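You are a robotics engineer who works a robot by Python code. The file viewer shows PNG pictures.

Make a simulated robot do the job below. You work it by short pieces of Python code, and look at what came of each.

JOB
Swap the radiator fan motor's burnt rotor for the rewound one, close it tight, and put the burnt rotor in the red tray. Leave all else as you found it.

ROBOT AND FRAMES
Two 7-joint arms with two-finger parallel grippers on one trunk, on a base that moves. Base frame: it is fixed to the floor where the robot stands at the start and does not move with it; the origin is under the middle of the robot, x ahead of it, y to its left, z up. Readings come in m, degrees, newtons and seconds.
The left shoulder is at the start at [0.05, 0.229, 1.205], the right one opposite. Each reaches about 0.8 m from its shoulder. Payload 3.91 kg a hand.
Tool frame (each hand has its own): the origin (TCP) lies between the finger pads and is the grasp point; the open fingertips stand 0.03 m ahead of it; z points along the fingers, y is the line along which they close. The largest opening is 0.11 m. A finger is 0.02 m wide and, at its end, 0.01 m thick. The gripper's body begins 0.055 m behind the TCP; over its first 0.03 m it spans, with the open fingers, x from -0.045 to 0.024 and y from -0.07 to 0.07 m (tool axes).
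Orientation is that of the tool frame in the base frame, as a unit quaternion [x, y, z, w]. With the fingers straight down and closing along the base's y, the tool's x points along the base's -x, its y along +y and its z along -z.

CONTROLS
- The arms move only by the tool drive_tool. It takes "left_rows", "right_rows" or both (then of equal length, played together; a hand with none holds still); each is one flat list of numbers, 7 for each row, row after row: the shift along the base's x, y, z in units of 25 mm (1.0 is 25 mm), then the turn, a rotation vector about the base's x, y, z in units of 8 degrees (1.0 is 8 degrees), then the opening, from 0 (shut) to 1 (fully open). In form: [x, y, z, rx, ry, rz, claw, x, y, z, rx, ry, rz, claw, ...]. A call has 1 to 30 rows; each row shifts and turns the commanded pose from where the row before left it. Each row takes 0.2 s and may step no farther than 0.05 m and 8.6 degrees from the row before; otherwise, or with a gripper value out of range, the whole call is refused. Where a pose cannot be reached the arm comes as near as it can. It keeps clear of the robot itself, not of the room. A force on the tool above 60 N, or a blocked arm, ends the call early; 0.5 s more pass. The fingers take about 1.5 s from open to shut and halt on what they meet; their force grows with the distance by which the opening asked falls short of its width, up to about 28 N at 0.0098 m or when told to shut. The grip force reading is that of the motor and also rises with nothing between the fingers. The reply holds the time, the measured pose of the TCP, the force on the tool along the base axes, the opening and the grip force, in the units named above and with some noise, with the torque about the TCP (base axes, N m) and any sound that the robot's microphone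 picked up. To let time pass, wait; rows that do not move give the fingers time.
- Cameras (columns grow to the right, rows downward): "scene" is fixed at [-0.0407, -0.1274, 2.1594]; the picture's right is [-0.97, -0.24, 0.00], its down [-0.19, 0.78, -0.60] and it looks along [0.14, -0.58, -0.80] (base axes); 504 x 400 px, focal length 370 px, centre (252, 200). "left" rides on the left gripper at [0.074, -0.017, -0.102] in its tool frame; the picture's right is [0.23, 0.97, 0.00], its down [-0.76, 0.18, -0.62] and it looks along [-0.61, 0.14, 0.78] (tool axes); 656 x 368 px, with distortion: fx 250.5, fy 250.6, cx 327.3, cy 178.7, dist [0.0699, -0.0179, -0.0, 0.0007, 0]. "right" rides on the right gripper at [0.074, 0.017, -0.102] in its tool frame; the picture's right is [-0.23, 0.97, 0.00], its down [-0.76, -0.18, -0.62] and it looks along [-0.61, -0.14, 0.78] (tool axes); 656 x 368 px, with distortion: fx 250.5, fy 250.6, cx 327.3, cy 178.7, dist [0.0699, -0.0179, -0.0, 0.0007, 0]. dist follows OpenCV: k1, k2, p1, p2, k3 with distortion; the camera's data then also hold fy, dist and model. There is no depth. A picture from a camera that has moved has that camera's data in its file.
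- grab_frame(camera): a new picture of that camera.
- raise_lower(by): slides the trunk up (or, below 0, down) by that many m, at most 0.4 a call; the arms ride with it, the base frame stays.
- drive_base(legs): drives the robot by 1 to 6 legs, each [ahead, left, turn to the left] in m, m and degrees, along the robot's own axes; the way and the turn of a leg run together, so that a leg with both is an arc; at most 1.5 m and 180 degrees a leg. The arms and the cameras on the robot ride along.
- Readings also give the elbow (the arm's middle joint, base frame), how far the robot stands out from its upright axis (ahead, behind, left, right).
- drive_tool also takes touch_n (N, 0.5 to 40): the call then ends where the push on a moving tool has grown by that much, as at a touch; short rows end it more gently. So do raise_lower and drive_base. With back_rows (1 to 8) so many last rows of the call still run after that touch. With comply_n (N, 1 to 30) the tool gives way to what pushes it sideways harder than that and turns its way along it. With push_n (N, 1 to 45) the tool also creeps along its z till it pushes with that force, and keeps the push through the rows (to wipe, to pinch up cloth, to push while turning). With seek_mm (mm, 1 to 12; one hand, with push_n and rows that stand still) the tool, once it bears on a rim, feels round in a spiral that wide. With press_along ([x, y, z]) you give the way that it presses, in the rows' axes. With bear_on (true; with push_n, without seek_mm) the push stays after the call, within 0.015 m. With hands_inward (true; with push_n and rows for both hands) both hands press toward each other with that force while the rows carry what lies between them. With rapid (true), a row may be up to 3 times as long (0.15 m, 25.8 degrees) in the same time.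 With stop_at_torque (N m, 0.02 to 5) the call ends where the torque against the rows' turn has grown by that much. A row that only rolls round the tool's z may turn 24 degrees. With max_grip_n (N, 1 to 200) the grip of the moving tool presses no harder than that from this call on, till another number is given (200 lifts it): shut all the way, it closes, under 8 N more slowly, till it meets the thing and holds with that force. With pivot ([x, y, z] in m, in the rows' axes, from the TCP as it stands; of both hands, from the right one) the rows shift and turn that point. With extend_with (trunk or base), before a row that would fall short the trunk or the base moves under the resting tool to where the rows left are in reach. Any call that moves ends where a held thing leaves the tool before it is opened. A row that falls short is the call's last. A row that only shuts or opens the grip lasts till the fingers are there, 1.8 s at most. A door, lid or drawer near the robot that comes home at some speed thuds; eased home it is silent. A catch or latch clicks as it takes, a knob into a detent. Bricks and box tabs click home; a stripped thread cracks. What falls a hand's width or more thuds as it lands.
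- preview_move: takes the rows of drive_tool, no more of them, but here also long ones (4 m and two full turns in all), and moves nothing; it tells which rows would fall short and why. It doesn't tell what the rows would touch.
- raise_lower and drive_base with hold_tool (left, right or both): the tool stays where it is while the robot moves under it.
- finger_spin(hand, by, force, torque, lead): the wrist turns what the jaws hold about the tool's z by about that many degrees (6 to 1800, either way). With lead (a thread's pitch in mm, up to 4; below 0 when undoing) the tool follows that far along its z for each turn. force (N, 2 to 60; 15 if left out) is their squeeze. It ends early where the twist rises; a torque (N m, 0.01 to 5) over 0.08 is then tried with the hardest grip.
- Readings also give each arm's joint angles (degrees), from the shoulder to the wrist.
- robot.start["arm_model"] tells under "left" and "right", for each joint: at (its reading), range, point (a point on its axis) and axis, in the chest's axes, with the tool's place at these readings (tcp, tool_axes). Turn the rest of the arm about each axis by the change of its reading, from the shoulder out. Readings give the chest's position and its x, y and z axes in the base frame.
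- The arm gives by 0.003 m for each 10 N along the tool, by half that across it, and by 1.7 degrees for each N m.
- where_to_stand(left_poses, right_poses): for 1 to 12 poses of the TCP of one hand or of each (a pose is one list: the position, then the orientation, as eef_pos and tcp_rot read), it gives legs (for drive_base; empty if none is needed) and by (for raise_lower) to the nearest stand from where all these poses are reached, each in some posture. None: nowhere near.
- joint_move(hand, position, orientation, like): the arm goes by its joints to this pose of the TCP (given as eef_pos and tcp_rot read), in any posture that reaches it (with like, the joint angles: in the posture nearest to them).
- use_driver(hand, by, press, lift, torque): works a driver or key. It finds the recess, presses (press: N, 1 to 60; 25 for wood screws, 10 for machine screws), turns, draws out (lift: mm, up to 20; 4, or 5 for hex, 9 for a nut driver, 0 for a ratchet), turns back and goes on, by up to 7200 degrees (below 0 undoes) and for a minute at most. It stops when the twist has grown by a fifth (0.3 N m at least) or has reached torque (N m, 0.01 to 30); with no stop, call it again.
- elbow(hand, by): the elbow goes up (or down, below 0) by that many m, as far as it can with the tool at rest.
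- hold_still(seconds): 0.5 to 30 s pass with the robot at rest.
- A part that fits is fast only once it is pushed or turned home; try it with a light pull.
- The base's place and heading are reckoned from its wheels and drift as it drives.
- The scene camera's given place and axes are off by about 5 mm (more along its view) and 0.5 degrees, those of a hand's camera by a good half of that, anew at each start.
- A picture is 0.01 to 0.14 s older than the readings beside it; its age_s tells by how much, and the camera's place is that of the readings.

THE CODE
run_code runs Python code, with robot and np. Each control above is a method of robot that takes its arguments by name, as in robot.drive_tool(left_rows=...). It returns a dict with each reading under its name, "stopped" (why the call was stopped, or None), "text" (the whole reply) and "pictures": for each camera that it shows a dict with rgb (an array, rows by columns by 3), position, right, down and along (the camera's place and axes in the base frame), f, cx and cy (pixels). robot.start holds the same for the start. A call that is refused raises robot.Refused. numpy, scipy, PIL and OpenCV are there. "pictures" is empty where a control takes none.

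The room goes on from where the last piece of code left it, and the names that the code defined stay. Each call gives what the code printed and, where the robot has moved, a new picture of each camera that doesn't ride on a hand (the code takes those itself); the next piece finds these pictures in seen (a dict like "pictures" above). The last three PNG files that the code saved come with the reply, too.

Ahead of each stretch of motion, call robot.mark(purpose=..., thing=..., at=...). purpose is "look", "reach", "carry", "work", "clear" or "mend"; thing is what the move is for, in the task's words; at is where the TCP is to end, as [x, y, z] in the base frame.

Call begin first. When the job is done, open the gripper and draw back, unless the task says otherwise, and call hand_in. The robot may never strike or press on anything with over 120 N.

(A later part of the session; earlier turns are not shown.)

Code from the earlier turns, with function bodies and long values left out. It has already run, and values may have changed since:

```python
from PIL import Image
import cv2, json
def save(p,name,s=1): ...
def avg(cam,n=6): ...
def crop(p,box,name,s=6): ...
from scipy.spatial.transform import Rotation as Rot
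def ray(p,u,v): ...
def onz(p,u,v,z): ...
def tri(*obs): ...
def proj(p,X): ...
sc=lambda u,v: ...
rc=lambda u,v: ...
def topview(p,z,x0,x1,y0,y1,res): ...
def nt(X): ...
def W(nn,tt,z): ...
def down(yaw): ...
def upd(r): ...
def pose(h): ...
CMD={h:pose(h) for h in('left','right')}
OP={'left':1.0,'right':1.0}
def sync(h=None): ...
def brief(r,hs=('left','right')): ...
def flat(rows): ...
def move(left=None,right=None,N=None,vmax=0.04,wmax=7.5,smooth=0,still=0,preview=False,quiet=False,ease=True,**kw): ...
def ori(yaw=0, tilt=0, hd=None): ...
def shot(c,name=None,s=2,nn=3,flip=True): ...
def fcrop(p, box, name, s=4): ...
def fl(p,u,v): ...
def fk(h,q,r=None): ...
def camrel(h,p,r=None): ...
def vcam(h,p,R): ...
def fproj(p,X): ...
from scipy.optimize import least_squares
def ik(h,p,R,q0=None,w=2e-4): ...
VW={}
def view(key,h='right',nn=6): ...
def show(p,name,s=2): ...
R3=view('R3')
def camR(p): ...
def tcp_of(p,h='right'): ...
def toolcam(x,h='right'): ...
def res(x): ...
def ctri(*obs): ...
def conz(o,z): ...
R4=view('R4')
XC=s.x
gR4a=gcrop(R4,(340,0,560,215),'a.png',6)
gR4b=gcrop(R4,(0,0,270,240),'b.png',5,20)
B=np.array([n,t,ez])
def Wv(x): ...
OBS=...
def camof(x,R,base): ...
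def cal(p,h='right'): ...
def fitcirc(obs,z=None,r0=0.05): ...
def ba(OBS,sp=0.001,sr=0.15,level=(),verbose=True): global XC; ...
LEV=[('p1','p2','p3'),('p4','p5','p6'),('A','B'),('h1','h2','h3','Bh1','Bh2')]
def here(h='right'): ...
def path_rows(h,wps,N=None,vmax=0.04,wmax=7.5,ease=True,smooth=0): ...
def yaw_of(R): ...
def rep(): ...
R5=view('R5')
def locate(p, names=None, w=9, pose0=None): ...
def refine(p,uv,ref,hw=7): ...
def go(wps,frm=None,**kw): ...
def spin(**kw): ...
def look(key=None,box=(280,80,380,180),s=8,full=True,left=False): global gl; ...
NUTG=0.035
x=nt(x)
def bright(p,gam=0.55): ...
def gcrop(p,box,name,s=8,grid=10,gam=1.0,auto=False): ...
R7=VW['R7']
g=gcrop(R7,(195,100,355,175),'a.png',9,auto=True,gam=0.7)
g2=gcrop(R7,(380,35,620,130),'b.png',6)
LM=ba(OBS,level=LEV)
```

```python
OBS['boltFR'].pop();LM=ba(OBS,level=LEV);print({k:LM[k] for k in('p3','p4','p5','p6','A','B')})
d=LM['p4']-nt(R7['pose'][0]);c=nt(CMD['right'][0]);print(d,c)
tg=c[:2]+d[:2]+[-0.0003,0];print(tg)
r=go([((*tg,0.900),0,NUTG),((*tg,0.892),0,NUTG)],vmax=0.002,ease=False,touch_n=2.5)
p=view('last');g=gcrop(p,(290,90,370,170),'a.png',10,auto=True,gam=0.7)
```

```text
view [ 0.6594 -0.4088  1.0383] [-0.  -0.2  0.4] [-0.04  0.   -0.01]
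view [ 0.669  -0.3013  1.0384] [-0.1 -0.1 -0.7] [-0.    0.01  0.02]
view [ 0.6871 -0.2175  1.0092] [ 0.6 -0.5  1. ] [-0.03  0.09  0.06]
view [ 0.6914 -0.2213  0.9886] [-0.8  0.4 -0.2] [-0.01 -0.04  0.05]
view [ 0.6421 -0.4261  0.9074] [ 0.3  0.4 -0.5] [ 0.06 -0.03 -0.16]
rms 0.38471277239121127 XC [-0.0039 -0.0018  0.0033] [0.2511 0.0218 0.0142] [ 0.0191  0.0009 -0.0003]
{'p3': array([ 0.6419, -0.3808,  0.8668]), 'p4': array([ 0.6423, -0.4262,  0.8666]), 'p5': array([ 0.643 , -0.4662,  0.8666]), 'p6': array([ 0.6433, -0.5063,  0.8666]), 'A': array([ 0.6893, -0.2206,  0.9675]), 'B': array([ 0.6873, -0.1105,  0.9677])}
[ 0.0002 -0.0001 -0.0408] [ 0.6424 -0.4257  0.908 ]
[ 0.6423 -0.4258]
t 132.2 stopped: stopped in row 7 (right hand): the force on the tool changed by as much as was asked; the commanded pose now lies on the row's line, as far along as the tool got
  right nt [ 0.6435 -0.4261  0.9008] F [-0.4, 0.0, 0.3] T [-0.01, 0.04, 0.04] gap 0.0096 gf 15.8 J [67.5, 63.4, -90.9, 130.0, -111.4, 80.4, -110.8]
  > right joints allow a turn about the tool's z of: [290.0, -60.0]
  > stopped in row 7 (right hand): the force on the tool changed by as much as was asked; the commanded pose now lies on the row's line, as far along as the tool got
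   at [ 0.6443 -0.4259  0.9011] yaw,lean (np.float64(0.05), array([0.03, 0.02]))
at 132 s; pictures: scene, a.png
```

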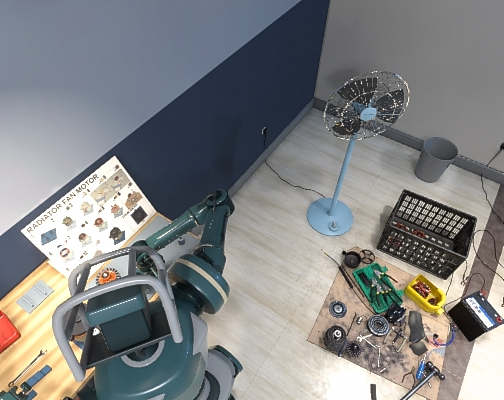

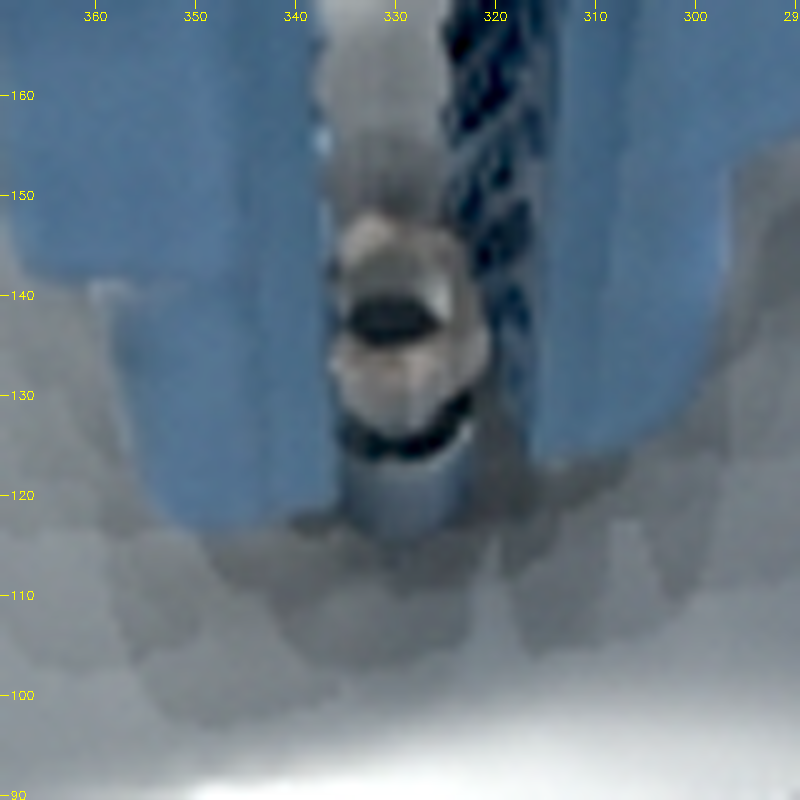

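```python
def gray(p):
    if 'g' not in p: p['g']=np.log(cv2.cvtColor(p['rgb'],cv2.COLOR_RGB2GRAY).astype(np.float32)+8)
    return p['g']
def patch(p,c,X,half,res):
    k=int(round(half/res));a=np.arange(-k,k+1)*res;A,Bb=np.meshgrid(a,a,indexing='ij')
    uv=proj(c,(np.c_[A.ravel(),Bb.ravel(),np.zeros(A.size)]+X)@B).astype(np.float32)
    if uv.min()<1 or uv[:,0].max()>654 or uv[:,1].max()>366: return None
    return cv2.remap(gray(p),uv[:,0].reshape(A.shape),uv[:,1].reshape(A.shape),cv2.INTER_CUBIC)
HALF={'p1':0.007,'p2':0.006,'p3':0.006,'p4':0.005,'p5':0.005,'p6':0.005,'stand':0.008,'boltFR':0.007,'conn':0.006}
def loc(p,names=None,verbose=True,thr=0.8):
    c=camof(*tcp_of(p),p);obs=[];res_=0.00025
    for k in names or HALF:
        X=LM[k];d=Wv(X)-c['position']
        if d@c['along']<0.05: continue
        u,v=proj(c,Wv(X))[0]
        if not(3<u<652 and 3<v<235-0.095*u+5): continue
        best=None
        refs=sorted([o[0] for o in OBS[k] if 'pose' in o[0] and o[0] is not p],key=lambda q:-np.dot(d/np.linalg.norm(d),(lambda e:e/np.linalg.norm(e))(Wv(X)-cal(q)['position'])))[:2]
        for q in refs:
            T=patch(q,cal(q),X,HALF.get(k,0.006),res_);I=patch(p,c,X,HALF.get(k,0.006)+0.004,res_)
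            if T is None or I is None: continue
            m=cv2.matchTemplate(I,T,cv2.TM_CCOEFF_NORMED);i,j=np.unravel_index(m.argmax(),m.shape)
            if best is None or m.max()>best[0]+0.03: best=(m.max(),(i-16)*res_,(j-16)*res_)
        if best and best[0]>thr and max(abs(best[1]),abs(best[2]))<0.0039: obs.append((k,proj(c,Wv(X+[best[1],best[2],0]))[0],best))
    x0,R0=tcp_of(p)
    def f(x):
        cc=camof(x0+x[:3],Rot.from_rotvec(x[3:])*R0,p)
        return np.r_[np.ravel([(proj(cc,Wv(LM[k]))[0]-uv)/0.5 for k,uv,_ in obs]),x[:3]/0.0008,x[3:]/np.radians(0.1)]
    s=least_squares(f,np.zeros(6),loss='soft_l1',x_scale=0.001);p['pose']=(x0+s.x[:3],Rot.from_rotvec(s.x[3:])*R0)
    if verbose: print('   loc',nt(p['pose'][0]),'corr mm',(B@s.x[:3]*1000).round(1),[(k,round(float(b[0]),2)) for k,_,b in obs],'rms',round(float(np.sqrt(np.mean(s.fun[:-6]**2))*0.5),2) if obs else None)
    return nt(p['pose'][0])
loc(p)
c=toolcam(XC);print(proj(c,[[0.00577,0,0.031],[0.00577,0,0.026],[0,0,0.026]]))
cc=cal(p);print(proj(cc,[Wv(np.r_[LM['p4'][:2],0.864]+[-0.0043,0,0]),Wv(np.r_[LM['p4'][:2],0.855]+[-0.0043,0,0])]))
```

```text
loc [ 0.6441 -0.426   0.8998] corr mm [-0.3 -0.1 -1.3] [('p1', 0.99), ('p2', 0.99), ('p3', 0.97), ('p6', 0.86)] rms 0.27
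[[327.6349 126.787 ]
 [327.6034 130.9865]
 [329.9079 139.9244]]
[[327.1655 122.5769]
 [327.2164 115.9023]]
at 132 s; pictures: none, as the robot has not moved
```

```python
r=go([((0.6423,-0.4262,0.8995),0,NUTG),((0.6423,-0.4262,0.892),0,NUTG)],frm=(p['pose'][0],ori(0)),vmax=0.001,ease=False,touch_n=3)
p=view('last');loc(p);g=gcrop(p,(290,90,370,170),'a.png',10,auto=True,gam=0.7)
```

```text
t 133.9 stopped: stopped in row 6 (right hand): the force on the tool changed by as much as was asked; the commanded pose now lies on the row's line, as far along as the tool got
  right nt [ 0.6397 -0.4275  0.8976] F [0.0, -0.6, 0.1] T [-0.01, -0.03, -0.03] gap 0.0096 gf 15.1 J [67.0, 63.6, -91.2, 130.3, -112.1, 80.1, -110.6]
  > right joints allow a turn about the tool's z of: [290.0, -60.0]
  > stopped in row 6 (right hand): the force on the tool changed by as much as was asked; the commanded pose now lies on the row's line, as far along as the tool got
   at [ 0.6411 -0.4281  0.8969] yaw,lean (np.float64(0.02), array([0.04, 0.11]))
   loc [ 0.641  -0.427   0.8974] corr mm [-0.1  1.1  0.5] [('p2', 0.99), ('p3', 0.97)] rms 0.07
at 134 s; pictures: scene, a.png
```

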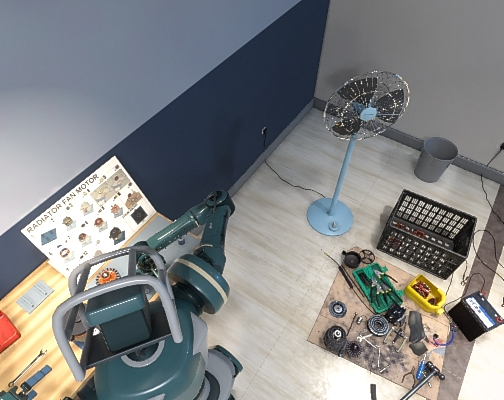

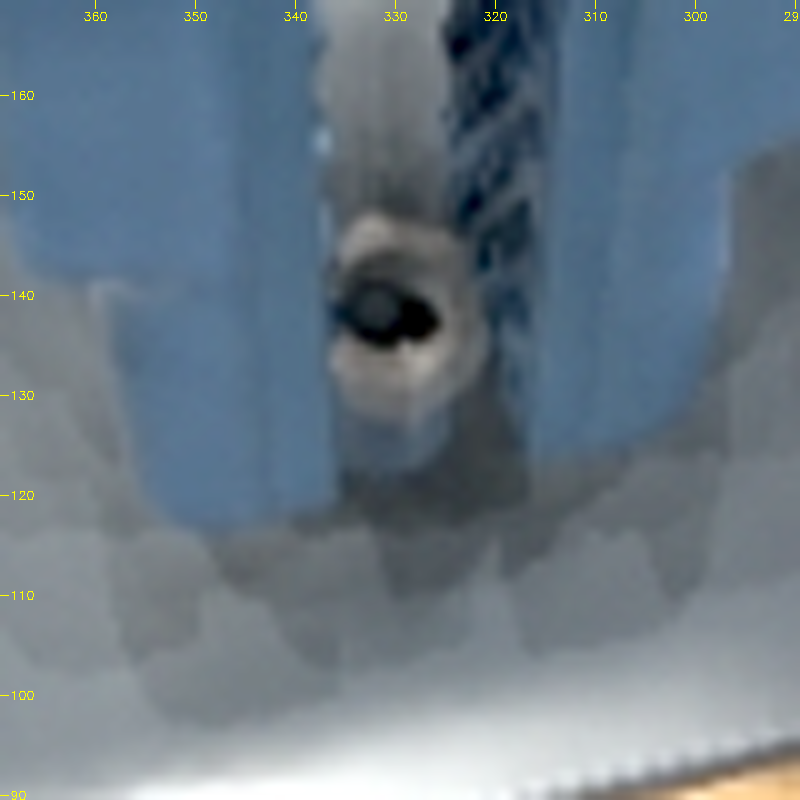

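```python
def seek(push=6,mm=3,k=3,**kw):
    r=upd(robot.drive_tool(right_rows=[0,0,0,0,0,0,float(OP['right'])]*k,push_n=push,seek_mm=mm,**kw));brief(r,['right']);x,R=rep();CMD['right']=(x,R);return r
r=seek(5,3)
p=view('last');loc(p);g=gcrop(p,(290,90,370,170),'a.png',10,auto=True,gam=0.7)
```

```text
t 139.0 stopped: stopped in row 3 (right hand): it sank and bears again, or is held from two sides; the commanded pose is now the measured one
  right nt [ 0.6411 -0.4251  0.898 ] F [-0.1, -1.2, 0.4] T [-0.02, 0.04, 0.0] gap 0.0096 gf 15.4 J [66.9, 62.7, -90.9, 130.0, -112.1, 81.2, -109.9]
  > right joints allow a turn about the tool's z of: [290.0, -60.0]
  > the right tool went since the first touch: [0.0014, 0.0019, 0.0001]
  > stopped in row 3 (right hand): it sank and bears again, or is held from two sides; the commanded pose is now the measured one
   at [ 0.6414 -0.4246  0.8975] yaw,lean (np.float64(-0.2), array([-0.12, -0.51]))
   loc [ 0.642  -0.4249  0.8973] corr mm [ 0.5 -0.3 -0.2] [('p1', 0.99), ('p2', 0.99), ('p3', 0.97), ('p6', 0.84)] rms 0.17
at 139 s; pictures: scene, a.png
```

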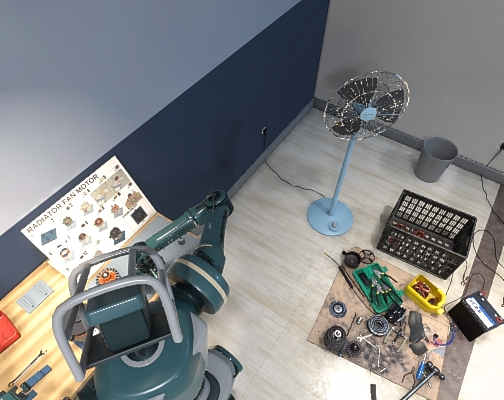

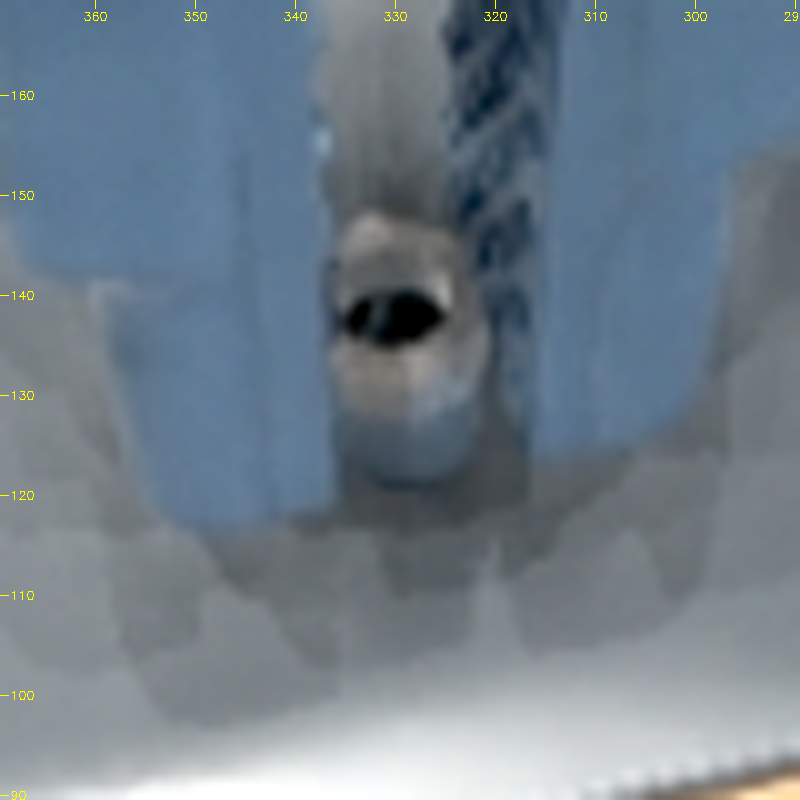

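```python
def hexfit(obs,z):
    H6=np.array([conz(o,z) for o in obs]);c=H6.mean(0);a=np.arctan2(H6[:,1]-c[1],H6[:,0]-c[0])
    return c,np.linalg.norm(H6-c,axis=1).mean(),np.degrees(np.angle(np.exp(6j*a).mean())/6),np.degrees(a).round()
g2=gcrop(R5,(340,0,600,215),'b.png',5)
print(hexfit([g2(*a) for a in [(264,658),(254,722),(170,773),(118,755),(130,690),(215,651)]],0.9629))
print(hexfit([gR4a(*a) for a in [(272,803),(264,868),(188,925),(134,905),(143,845),(222,793)]],0.9629))
gC=gcrop(R3,(495,165,525,195),'a.png',24)
pL,RL=pose('left')
for o in([0,0.06,0.03],[0,-0.06,0.03],[0,0.07,-0.055],[0,-0.07,-0.055]): x=nt(pL+RL.apply(o));print(x,np.linalg.norm(x[:2]-LM['B'][:2]))
gcrop(R4,(410,185,440,215),'b.png',24)
```

```text
(array([ 0.688 , -0.1101,  0.9629]), np.float64(0.005861900828880791), np.float64(-1.5887928348129192), array([ -59., -119.,  177.,  118.,   59.,   -6.]))
(array([ 0.688 , -0.1101,  0.9629]), np.float64(0.005662545466052706), np.float64(0.6404807868693783), array([ -56., -118.,  178.,  120.,   64.,   -4.]))
[0.6344 0.0484 0.9765] 0.16746059159555693
[ 0.6072 -0.0262  1.0665] 0.11632415389434858
[0.6199 0.1211 1.0191] 0.2412882991094577
[0.5881 0.0341 1.1241] 0.1754137591764027
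at 139 s; pictures: a.png, b.png
```

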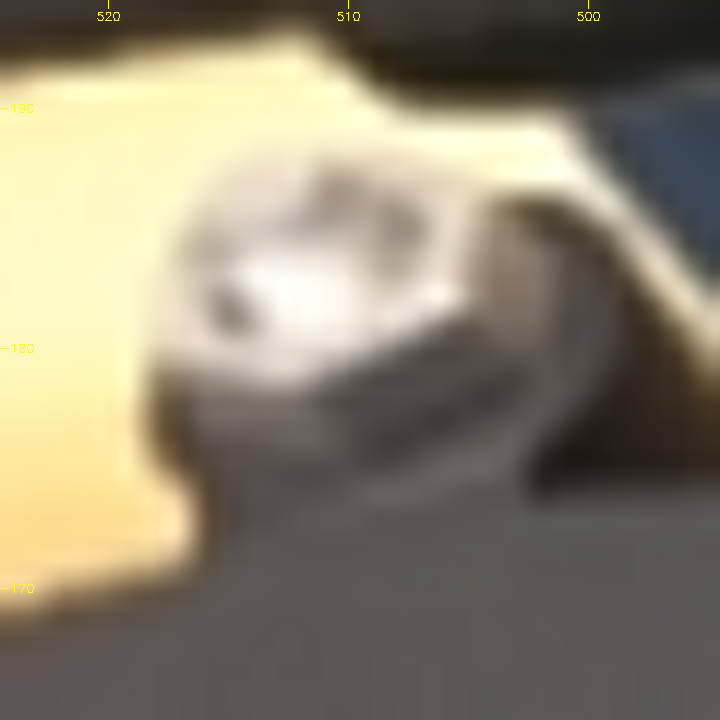

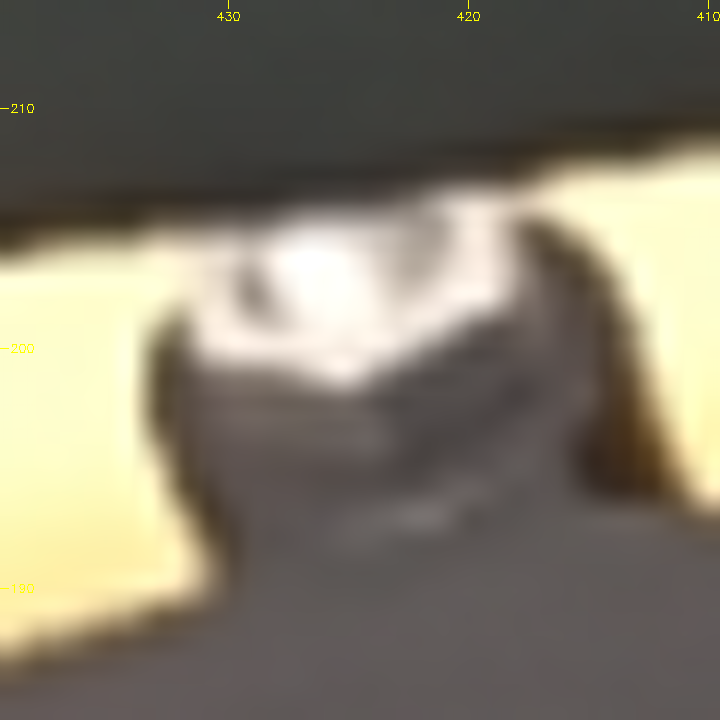

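```python
OG=0.17
Lp=nt(CMD['left'][0]);Lnew=(W(*(Lp+[-0.012,0.03,0])),CMD['left'][1],1)
x=nt(CMD['right'][0])
robot.mark(purpose='clear',thing='near right nut',at=list(W(x[0],x[1],0.92)))
r=go([(None,None,OG)],N=1,quiet=True)
wp=[(W(x[0],x[1],0.93),ori(0),OG),(W(0.655,-0.33,1.015),ori(0),OG),(W(0.688,-0.1101,1.015),ori(0),OG),(W(0.688,-0.1101,1.004),ori(0),OG)]
r=move(left=[Lnew],right=wp,smooth=0.5,preview=True)
if 'every' in r['text']:
    robot.mark(purpose='reach',thing='near left nut',at=list(W(0.688,-0.1101,0.989)))
    r=move(left=[Lnew],right=wp,smooth=0.5,still=1);rep()
    p=view('R8');loc(p);g=gcrop(p,(290,90,370,170),'a.png',10,auto=True,gam=0.8);show(p,'b.png')
```

```text
at [ 0.6415 -0.4244  0.8975] yaw,lean (np.float64(-0.22), array([-0.09, -0.45]))
12 every row is in reach
t 142.4 stopped: None
  left nt [0.6025 0.0632 1.0395] F [-0.4, -0.1, -0.4] T [0.01, -0.01, 0.01] gap 0.1101 gf 0.0 J [127.4, 113.5, -131.3, 134.0, -59.4, 63.4, -172.4]
  right nt [ 0.6875 -0.1108  1.0062] F [0.5, -0.1, 1.1] T [0.02, 0.02, -0.02] gap 0.0183 gf 0.0 J [83.1, 0.9, -85.0, 93.4, -96.6, 95.1, -87.2]
  > left joints allow a turn about the tool's z of: [0.0, -360.0]
  > right joints allow a turn about the tool's z of: [260.0, -80.0]
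   at [ 0.6871 -0.1107  1.006 ] yaw,lean (np.float64(-0.24), array([-0.08,  0.28]))
   loc [ 0.6875 -0.1107  1.0058] corr mm [ 0.4  0.  -0.2] [('p1', 0.86), ('p2', 0.94), ('p3', 0.93)] rms 0.18
at 142 s; pictures: scene, a.png, b.png
```

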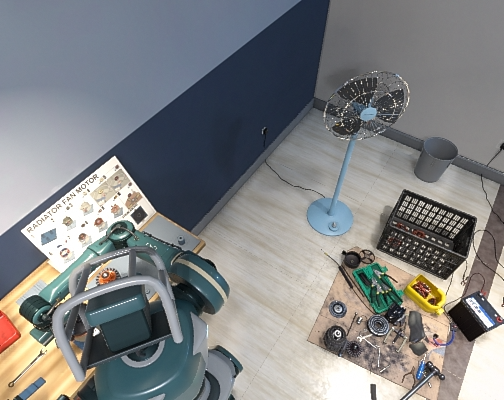

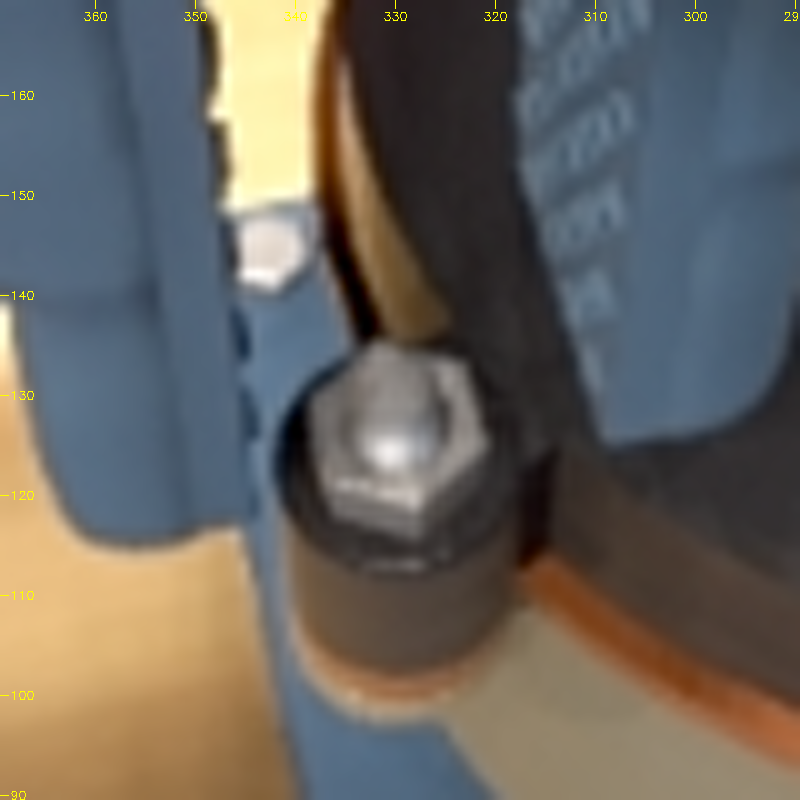

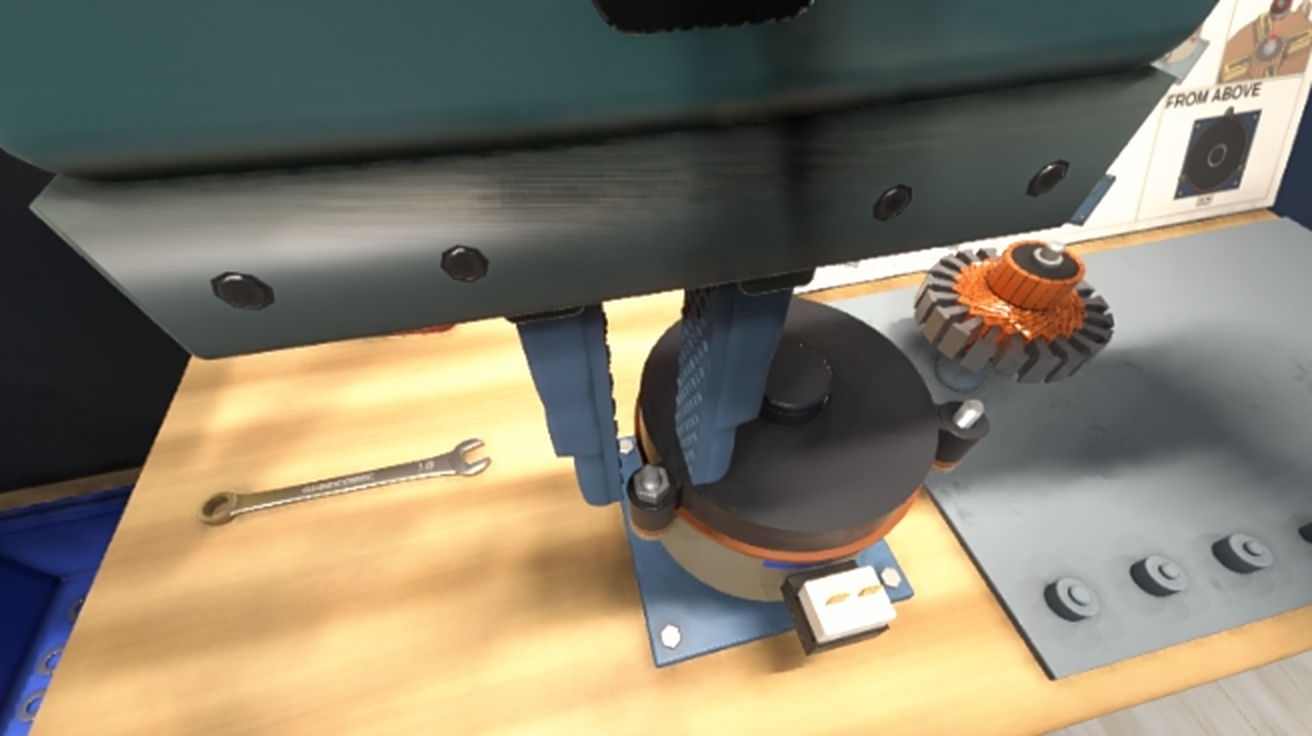

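```python
hb=hexfit([g(*a) for a in [(375,340),(462,357),(489,440),(415,500),(325,484),(305,402)]],0.9629);print(hb)
NB=hb[0]
r=go([((NB[0]-0.0004,NB[1],0.9888),0,OG)],vmax=0.006,touch_n=4,still=1)
p=view('last');x=loc(p);g=gcrop(p,(290,90,370,170),'a.png',10,auto=True,gam=0.8)
```

```text
(array([ 0.6884, -0.1106,  0.9629]), np.float64(0.005843066522395436), np.float64(1.986158862103478), array([   0.,  -58., -117.,  180.,  122.,   65.]))
t 143.8 stopped: None
  right nt [ 0.6863 -0.1113  0.9895] F [-0.1, -0.1, -0.6] T [-0.02, -0.02, -0.01] gap 0.0183 gf 0.0 J [81.7, 1.2, -86.4, 93.5, -98.1, 93.6, -87.3]
  > right joints allow a turn about the tool's z of: [260.0, -80.0]
   at [ 0.687 -0.111  0.989] yaw,lean (np.float64(-0.2), array([0.03, 0.24]))
   loc [ 0.6865 -0.1114  0.9893] corr mm [-0.5 -0.4  0.3] [('p1', 0.86), ('p2', 0.93)] rms 0.07
at 144 s; pictures: scene, a.png
```

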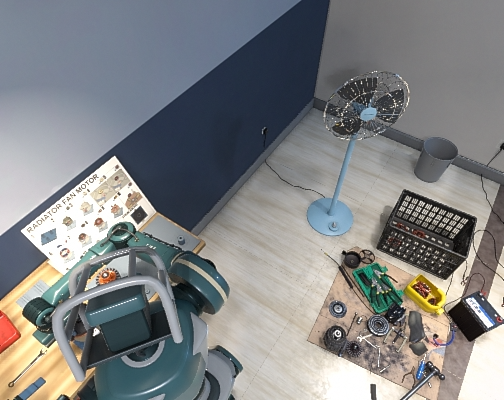

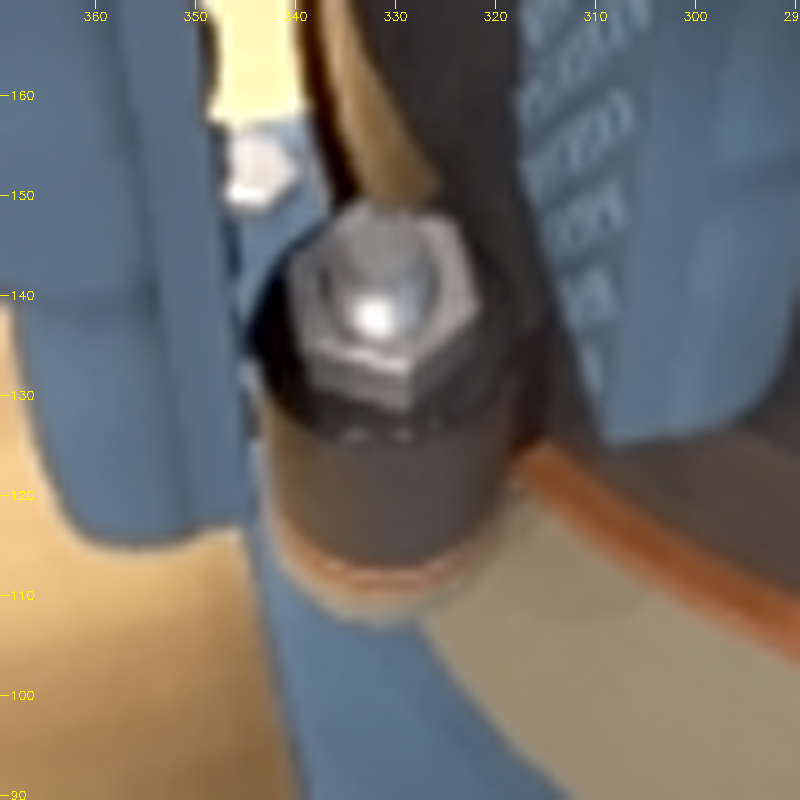

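```python
robot.mark(purpose='work',thing='near left nut',at=list(W(0.688,-0.1105,0.998)))
r=spin(by=-1800,force=24,torque=1.0,lead=-1.0)
p=view('last');g=gcrop(p,(290,90,370,170),'a.png',10,auto=True,gam=0.8);show(p,'b.png')
```

```text
t 209.5 stopped: None
  right nt [ 0.6875 -0.1087  0.9935] F [-0.7, -0.5, 0.0] T [0.02, 0.0, -0.01] gap 0.0171 gf 0.0 J [88.3, 0.5, -92.4, 92.3, -91.2, 88.0, -148.3]
  > fingers rolled: -960.0
  > strokes: 6
  meanF [-0.07, -0.82, 0.11]
   at [ 0.6886 -0.1084  0.9938] yaw,lean (np.float64(60.81), array([-0.56, -0.22]))
at 210 s; pictures: scene, a.png, b.png
```

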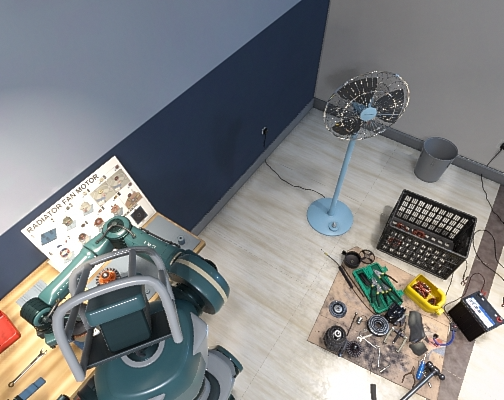

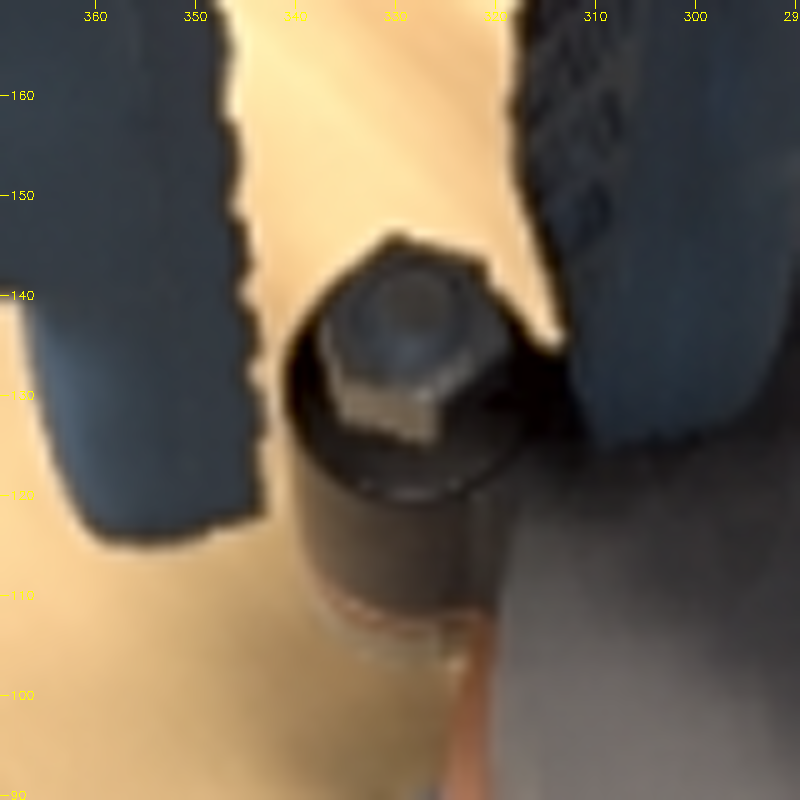

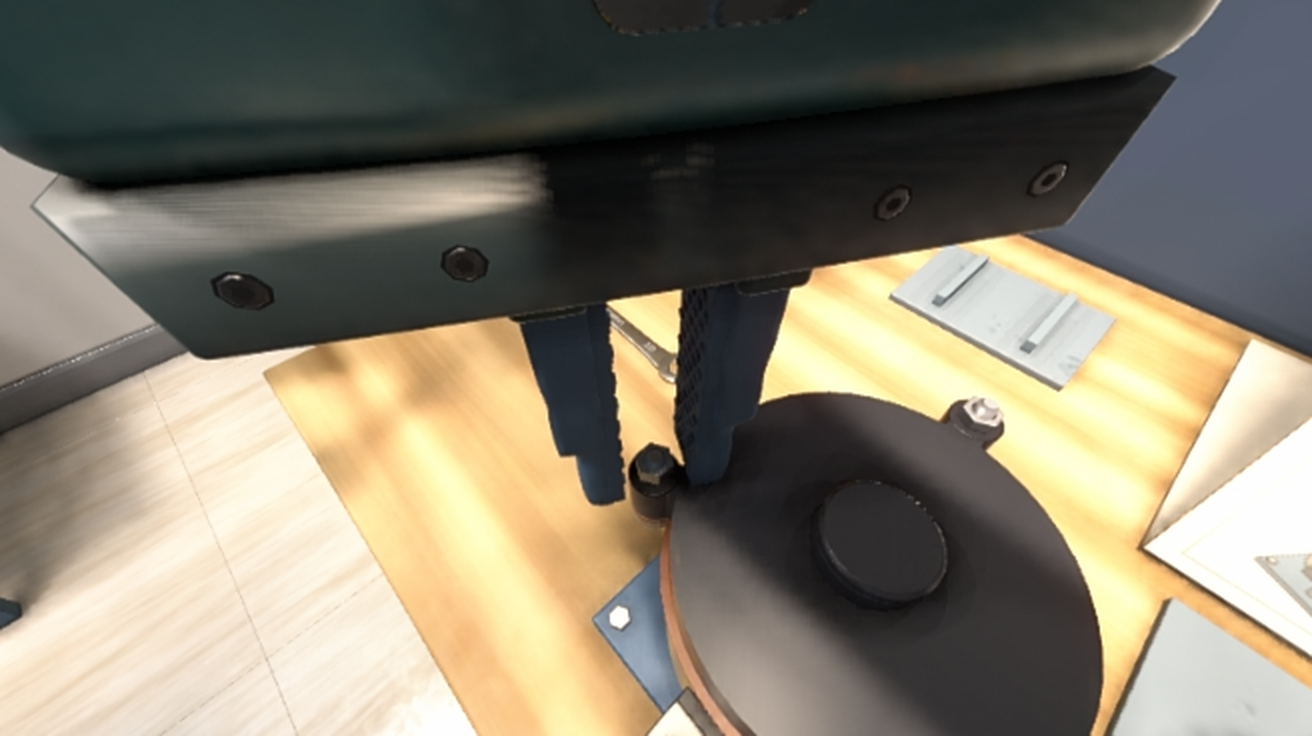

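```python
def nudge(d,o=None,N=2,still=0,**kw):
    p,R=CMD['right'];return go([(nt(p)+np.array(d),R,o)],N=N,ease=False,still=still,**kw)
r=nudge([0,-0.0008,-0.0015],N=1,quiet=True)
r=spin(by=-1800,force=15,lead=-1.0)
p=view('last');g=gcrop(p,(290,90,370,170),'a.png',10,auto=True,gam=0.8)
```

```text
at [ 0.6876 -0.1121  0.9919] yaw,lean (np.float64(60.78), array([-0.64, -0.43]))
t 247.8 stopped: it has come off its thread and is still held
  right nt [ 0.6883 -0.1103  0.999 ] F [-0.4, -0.3, 1.5] T [0.0, -0.03, 0.0] gap 0.0096 gf 16.1 J [89.3, 0.5, -92.4, 92.2, -90.4, 88.2, -148.6]
  > fingers rolled: -540.0
  > strokes: 4
  > stopped: it has come off its thread and is still held
  meanF None
   at [ 0.6885 -0.1102  0.9978] yaw,lean (np.float64(60.9), array([-0.49, -0.65]))
at 248 s; pictures: scene, a.png
```

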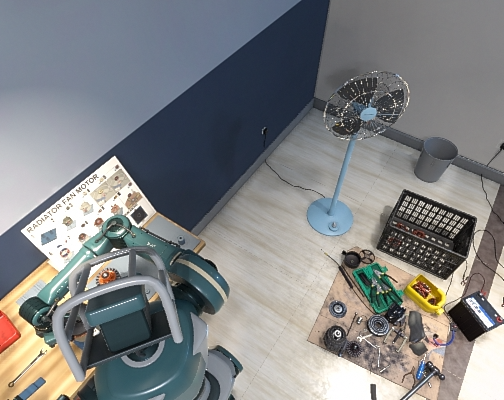

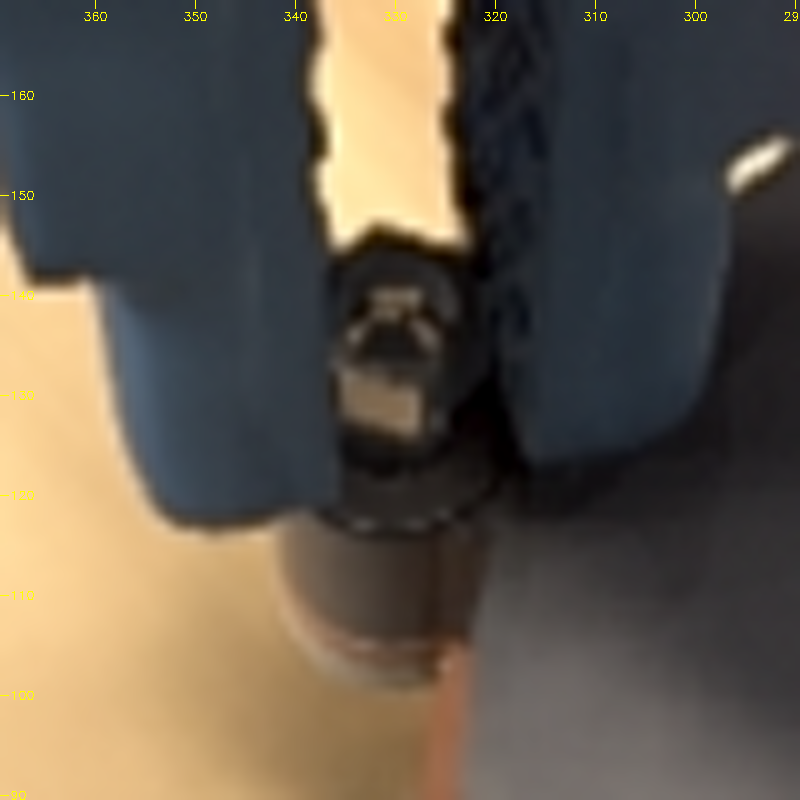

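```python
OP['right']=NUTG;x=nt(CMD['right'][0]);T=LM['p5']
robot.mark(purpose='carry',thing='near left nut',at=list(W(T[0],T[1],0.897)))
r=go([((x[0],x[1],1.015),60,NUTG),((0.665,-0.29,1.015),25,NUTG),((T[0],T[1],0.935),0,NUTG),((T[0],T[1],0.905),0,NUTG)],smooth=0.5,still=1)
p=view('R9');x=loc(p);g=gcrop(p,(240,90,420,170),'a.png',8,auto=True,gam=0.7)
```

```text
t 250.8 stopped: None
  right nt [ 0.6416 -0.4659  0.9041] F [-0.7, 0.3, 0.3] T [0.01, 0.01, 0.0] gap 0.0096 gf 15.9 J [77.5, 70.7, -101.1, 130.1, -108.4, 75.2, -117.3]
  > right joints allow a turn about the tool's z of: [290.0, -50.0]
   at [ 0.6438 -0.4656  0.9057] yaw,lean (np.float64(0.38), array([0.01, 0.22]))
   loc [ 0.6426 -0.4654  0.9055] corr mm [-1.2  0.2 -0.2] [('p2', 0.95)] rms 0.11
at 251 s; pictures: scene, a.png
```

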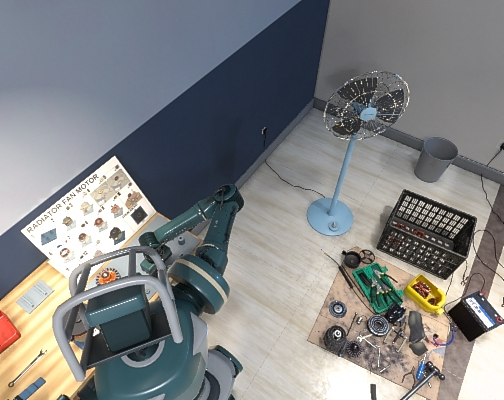

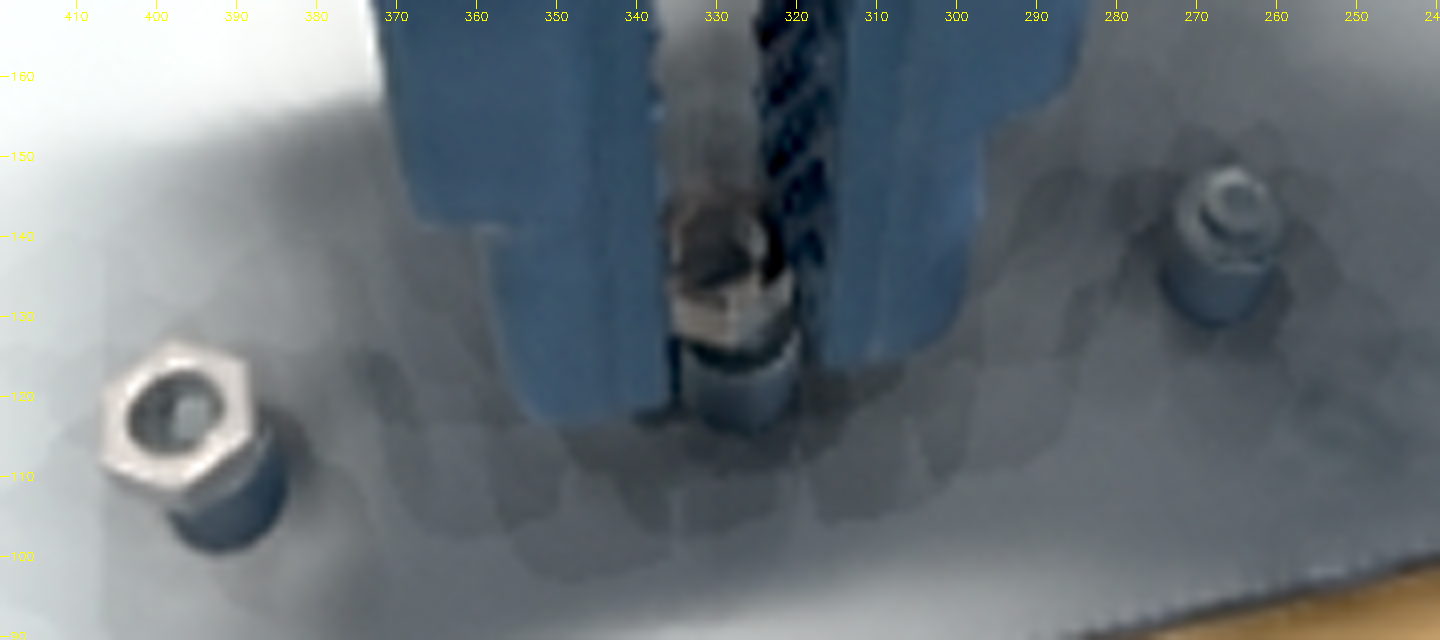

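```python
print('p6 seen',conz(g(1234,193),LM['p6'][2]),LM['p6'])
print('p5 ped',conz(g(742,372),0.8645),'p6 ped',conz(g(1228,266),0.8645))
print(hexfit([g(*a) for a in [(175,340),(245,362),(255,442),(176,497),(104,468),(104,397)]],0.870),LM['p4'])
c=toolcam(XC);o,d=ray(c,*g(718,247)[1:]);print([o+d*(z-o[2])/d[2] for z in(0.026,0.027,0.028)])
```

```text
p6 seen [ 0.6447 -0.5077  0.8666] [ 0.6433 -0.5063  0.8666]
p5 ped [ 0.6392 -0.4664  0.8645] p6 ped [ 0.6396 -0.5056  0.8645]
(array([ 0.6423, -0.4257,  0.87  ]), np.float64(0.005935765933358157), np.float64(-0.6254453738203362), array([  -1.,  -58., -121.,  177.,  118.,   61.])) [ 0.6423 -0.4262  0.8666]
[array([0.0008, 0.0001, 0.026 ]), array([ 0.0003, -0.    ,  0.027 ]), array([-0.0003, -0.0001,  0.028 ])]
at 251 s; pictures: none, as the robot has not moved
```

```python
c=nt(CMD['right'][0])
r=go([((c[0]-0.0003,c[1]-0.0006,0.903),0,NUTG),((c[0]-0.0003,c[1]-0.0006,0.893),0,NUTG)],vmax=0.0015,ease=False,touch_n=4)
p=view('last');x=loc(p);g=gcrop(p,(240,90,420,170),'a.png',8,auto=True,gam=0.7)
```

```text
t 253.0 stopped: stopped in row 8 (right hand): the force on the tool changed by as much as was asked; the commanded pose now lies on the row's line, as far along as the tool got
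  right nt [ 0.6419 -0.4671  0.8975] F [0.0, -0.4, -0.6] T [0.0, 0.05, -0.01] gap 0.0096 gf 16.3 J [76.5, 70.5, -101.6, 129.4, -109.5, 74.2, -117.6]
  > right joints allow a turn about the tool's z of: [290.0, -50.0]
  > stopped in row 8 (right hand): the force on the tool changed by as much as was asked; the commanded pose now lies on the row's line, as far along as the tool got
   at [ 0.6426 -0.4661  0.8968] yaw,lean (np.float64(0.36), array([0.02, 0.22]))
   loc [ 0.6429 -0.4663  0.8967] corr mm [ 0.2 -0.2 -0. ] [('p2', 0.94)] rms 0.03
at 253 s; pictures: scene, a.png
```

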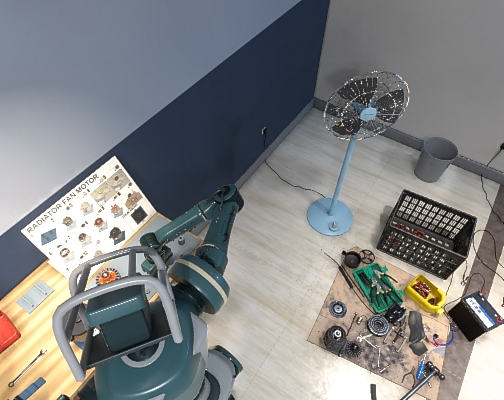

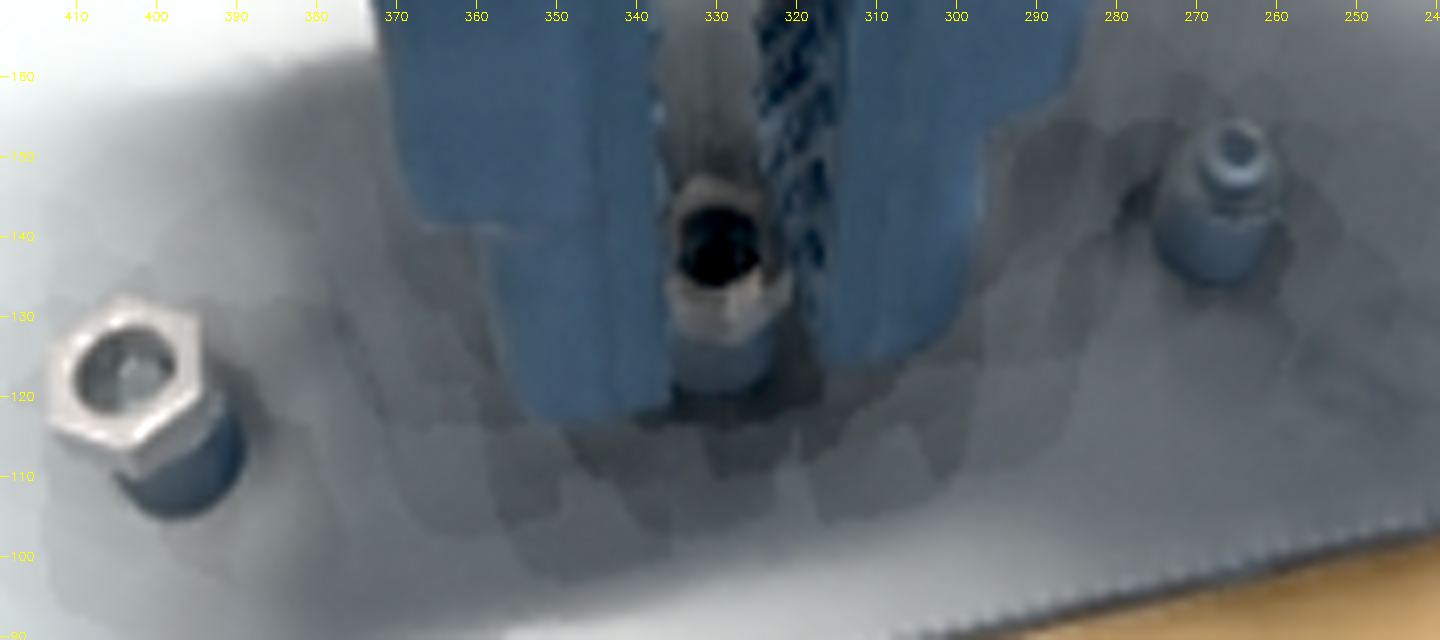

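```python
x=nt(CMD['right'][0]);NP5=x.copy()
robot.mark(purpose='clear',thing='near left nut',at=list(W(x[0],x[1],0.92)))
r=go([(None,None,OG)],N=1,quiet=True)
robot.mark(purpose='reach',thing='far nut',at=list(W(0.775,-0.164,0.989)))
r=go([((x[0],x[1],0.93),0,OG),((0.68,-0.35,1.02),0,OG),((0.775,-0.164,1.02),0,OG),((0.775,-0.164,1.004),0,OG)],smooth=0.5,still=1)
p=view('R10');loc(p);g=gcrop(p,(290,90,370,170),'a.png',10,auto=True,gam=0.8);show(p,'b.png')
```

```text
at [ 0.6427 -0.4662  0.8968] yaw,lean (np.float64(0.36), array([0.02, 0.22]))
t 256.5 stopped: None
  right nt [ 0.7747 -0.1658  1.0064] F [-0.2, -0.2, 0.4] T [0.02, 0.02, 0.03] gap 0.0183 gf 0.1 J [89.0, 8.4, -90.2, 83.7, -91.1, 89.7, -103.8]
  > right joints allow a turn about the tool's z of: [280.0, -60.0]
   at [ 0.7762 -0.1654  1.0059] yaw,lean (np.float64(-0.2), array([ 0.05, -0.12]))
   loc [ 0.7762 -0.1654  1.0059] corr mm [0. 0. 0.] [] rms None
at 256 s; pictures: scene, a.png, b.png
```

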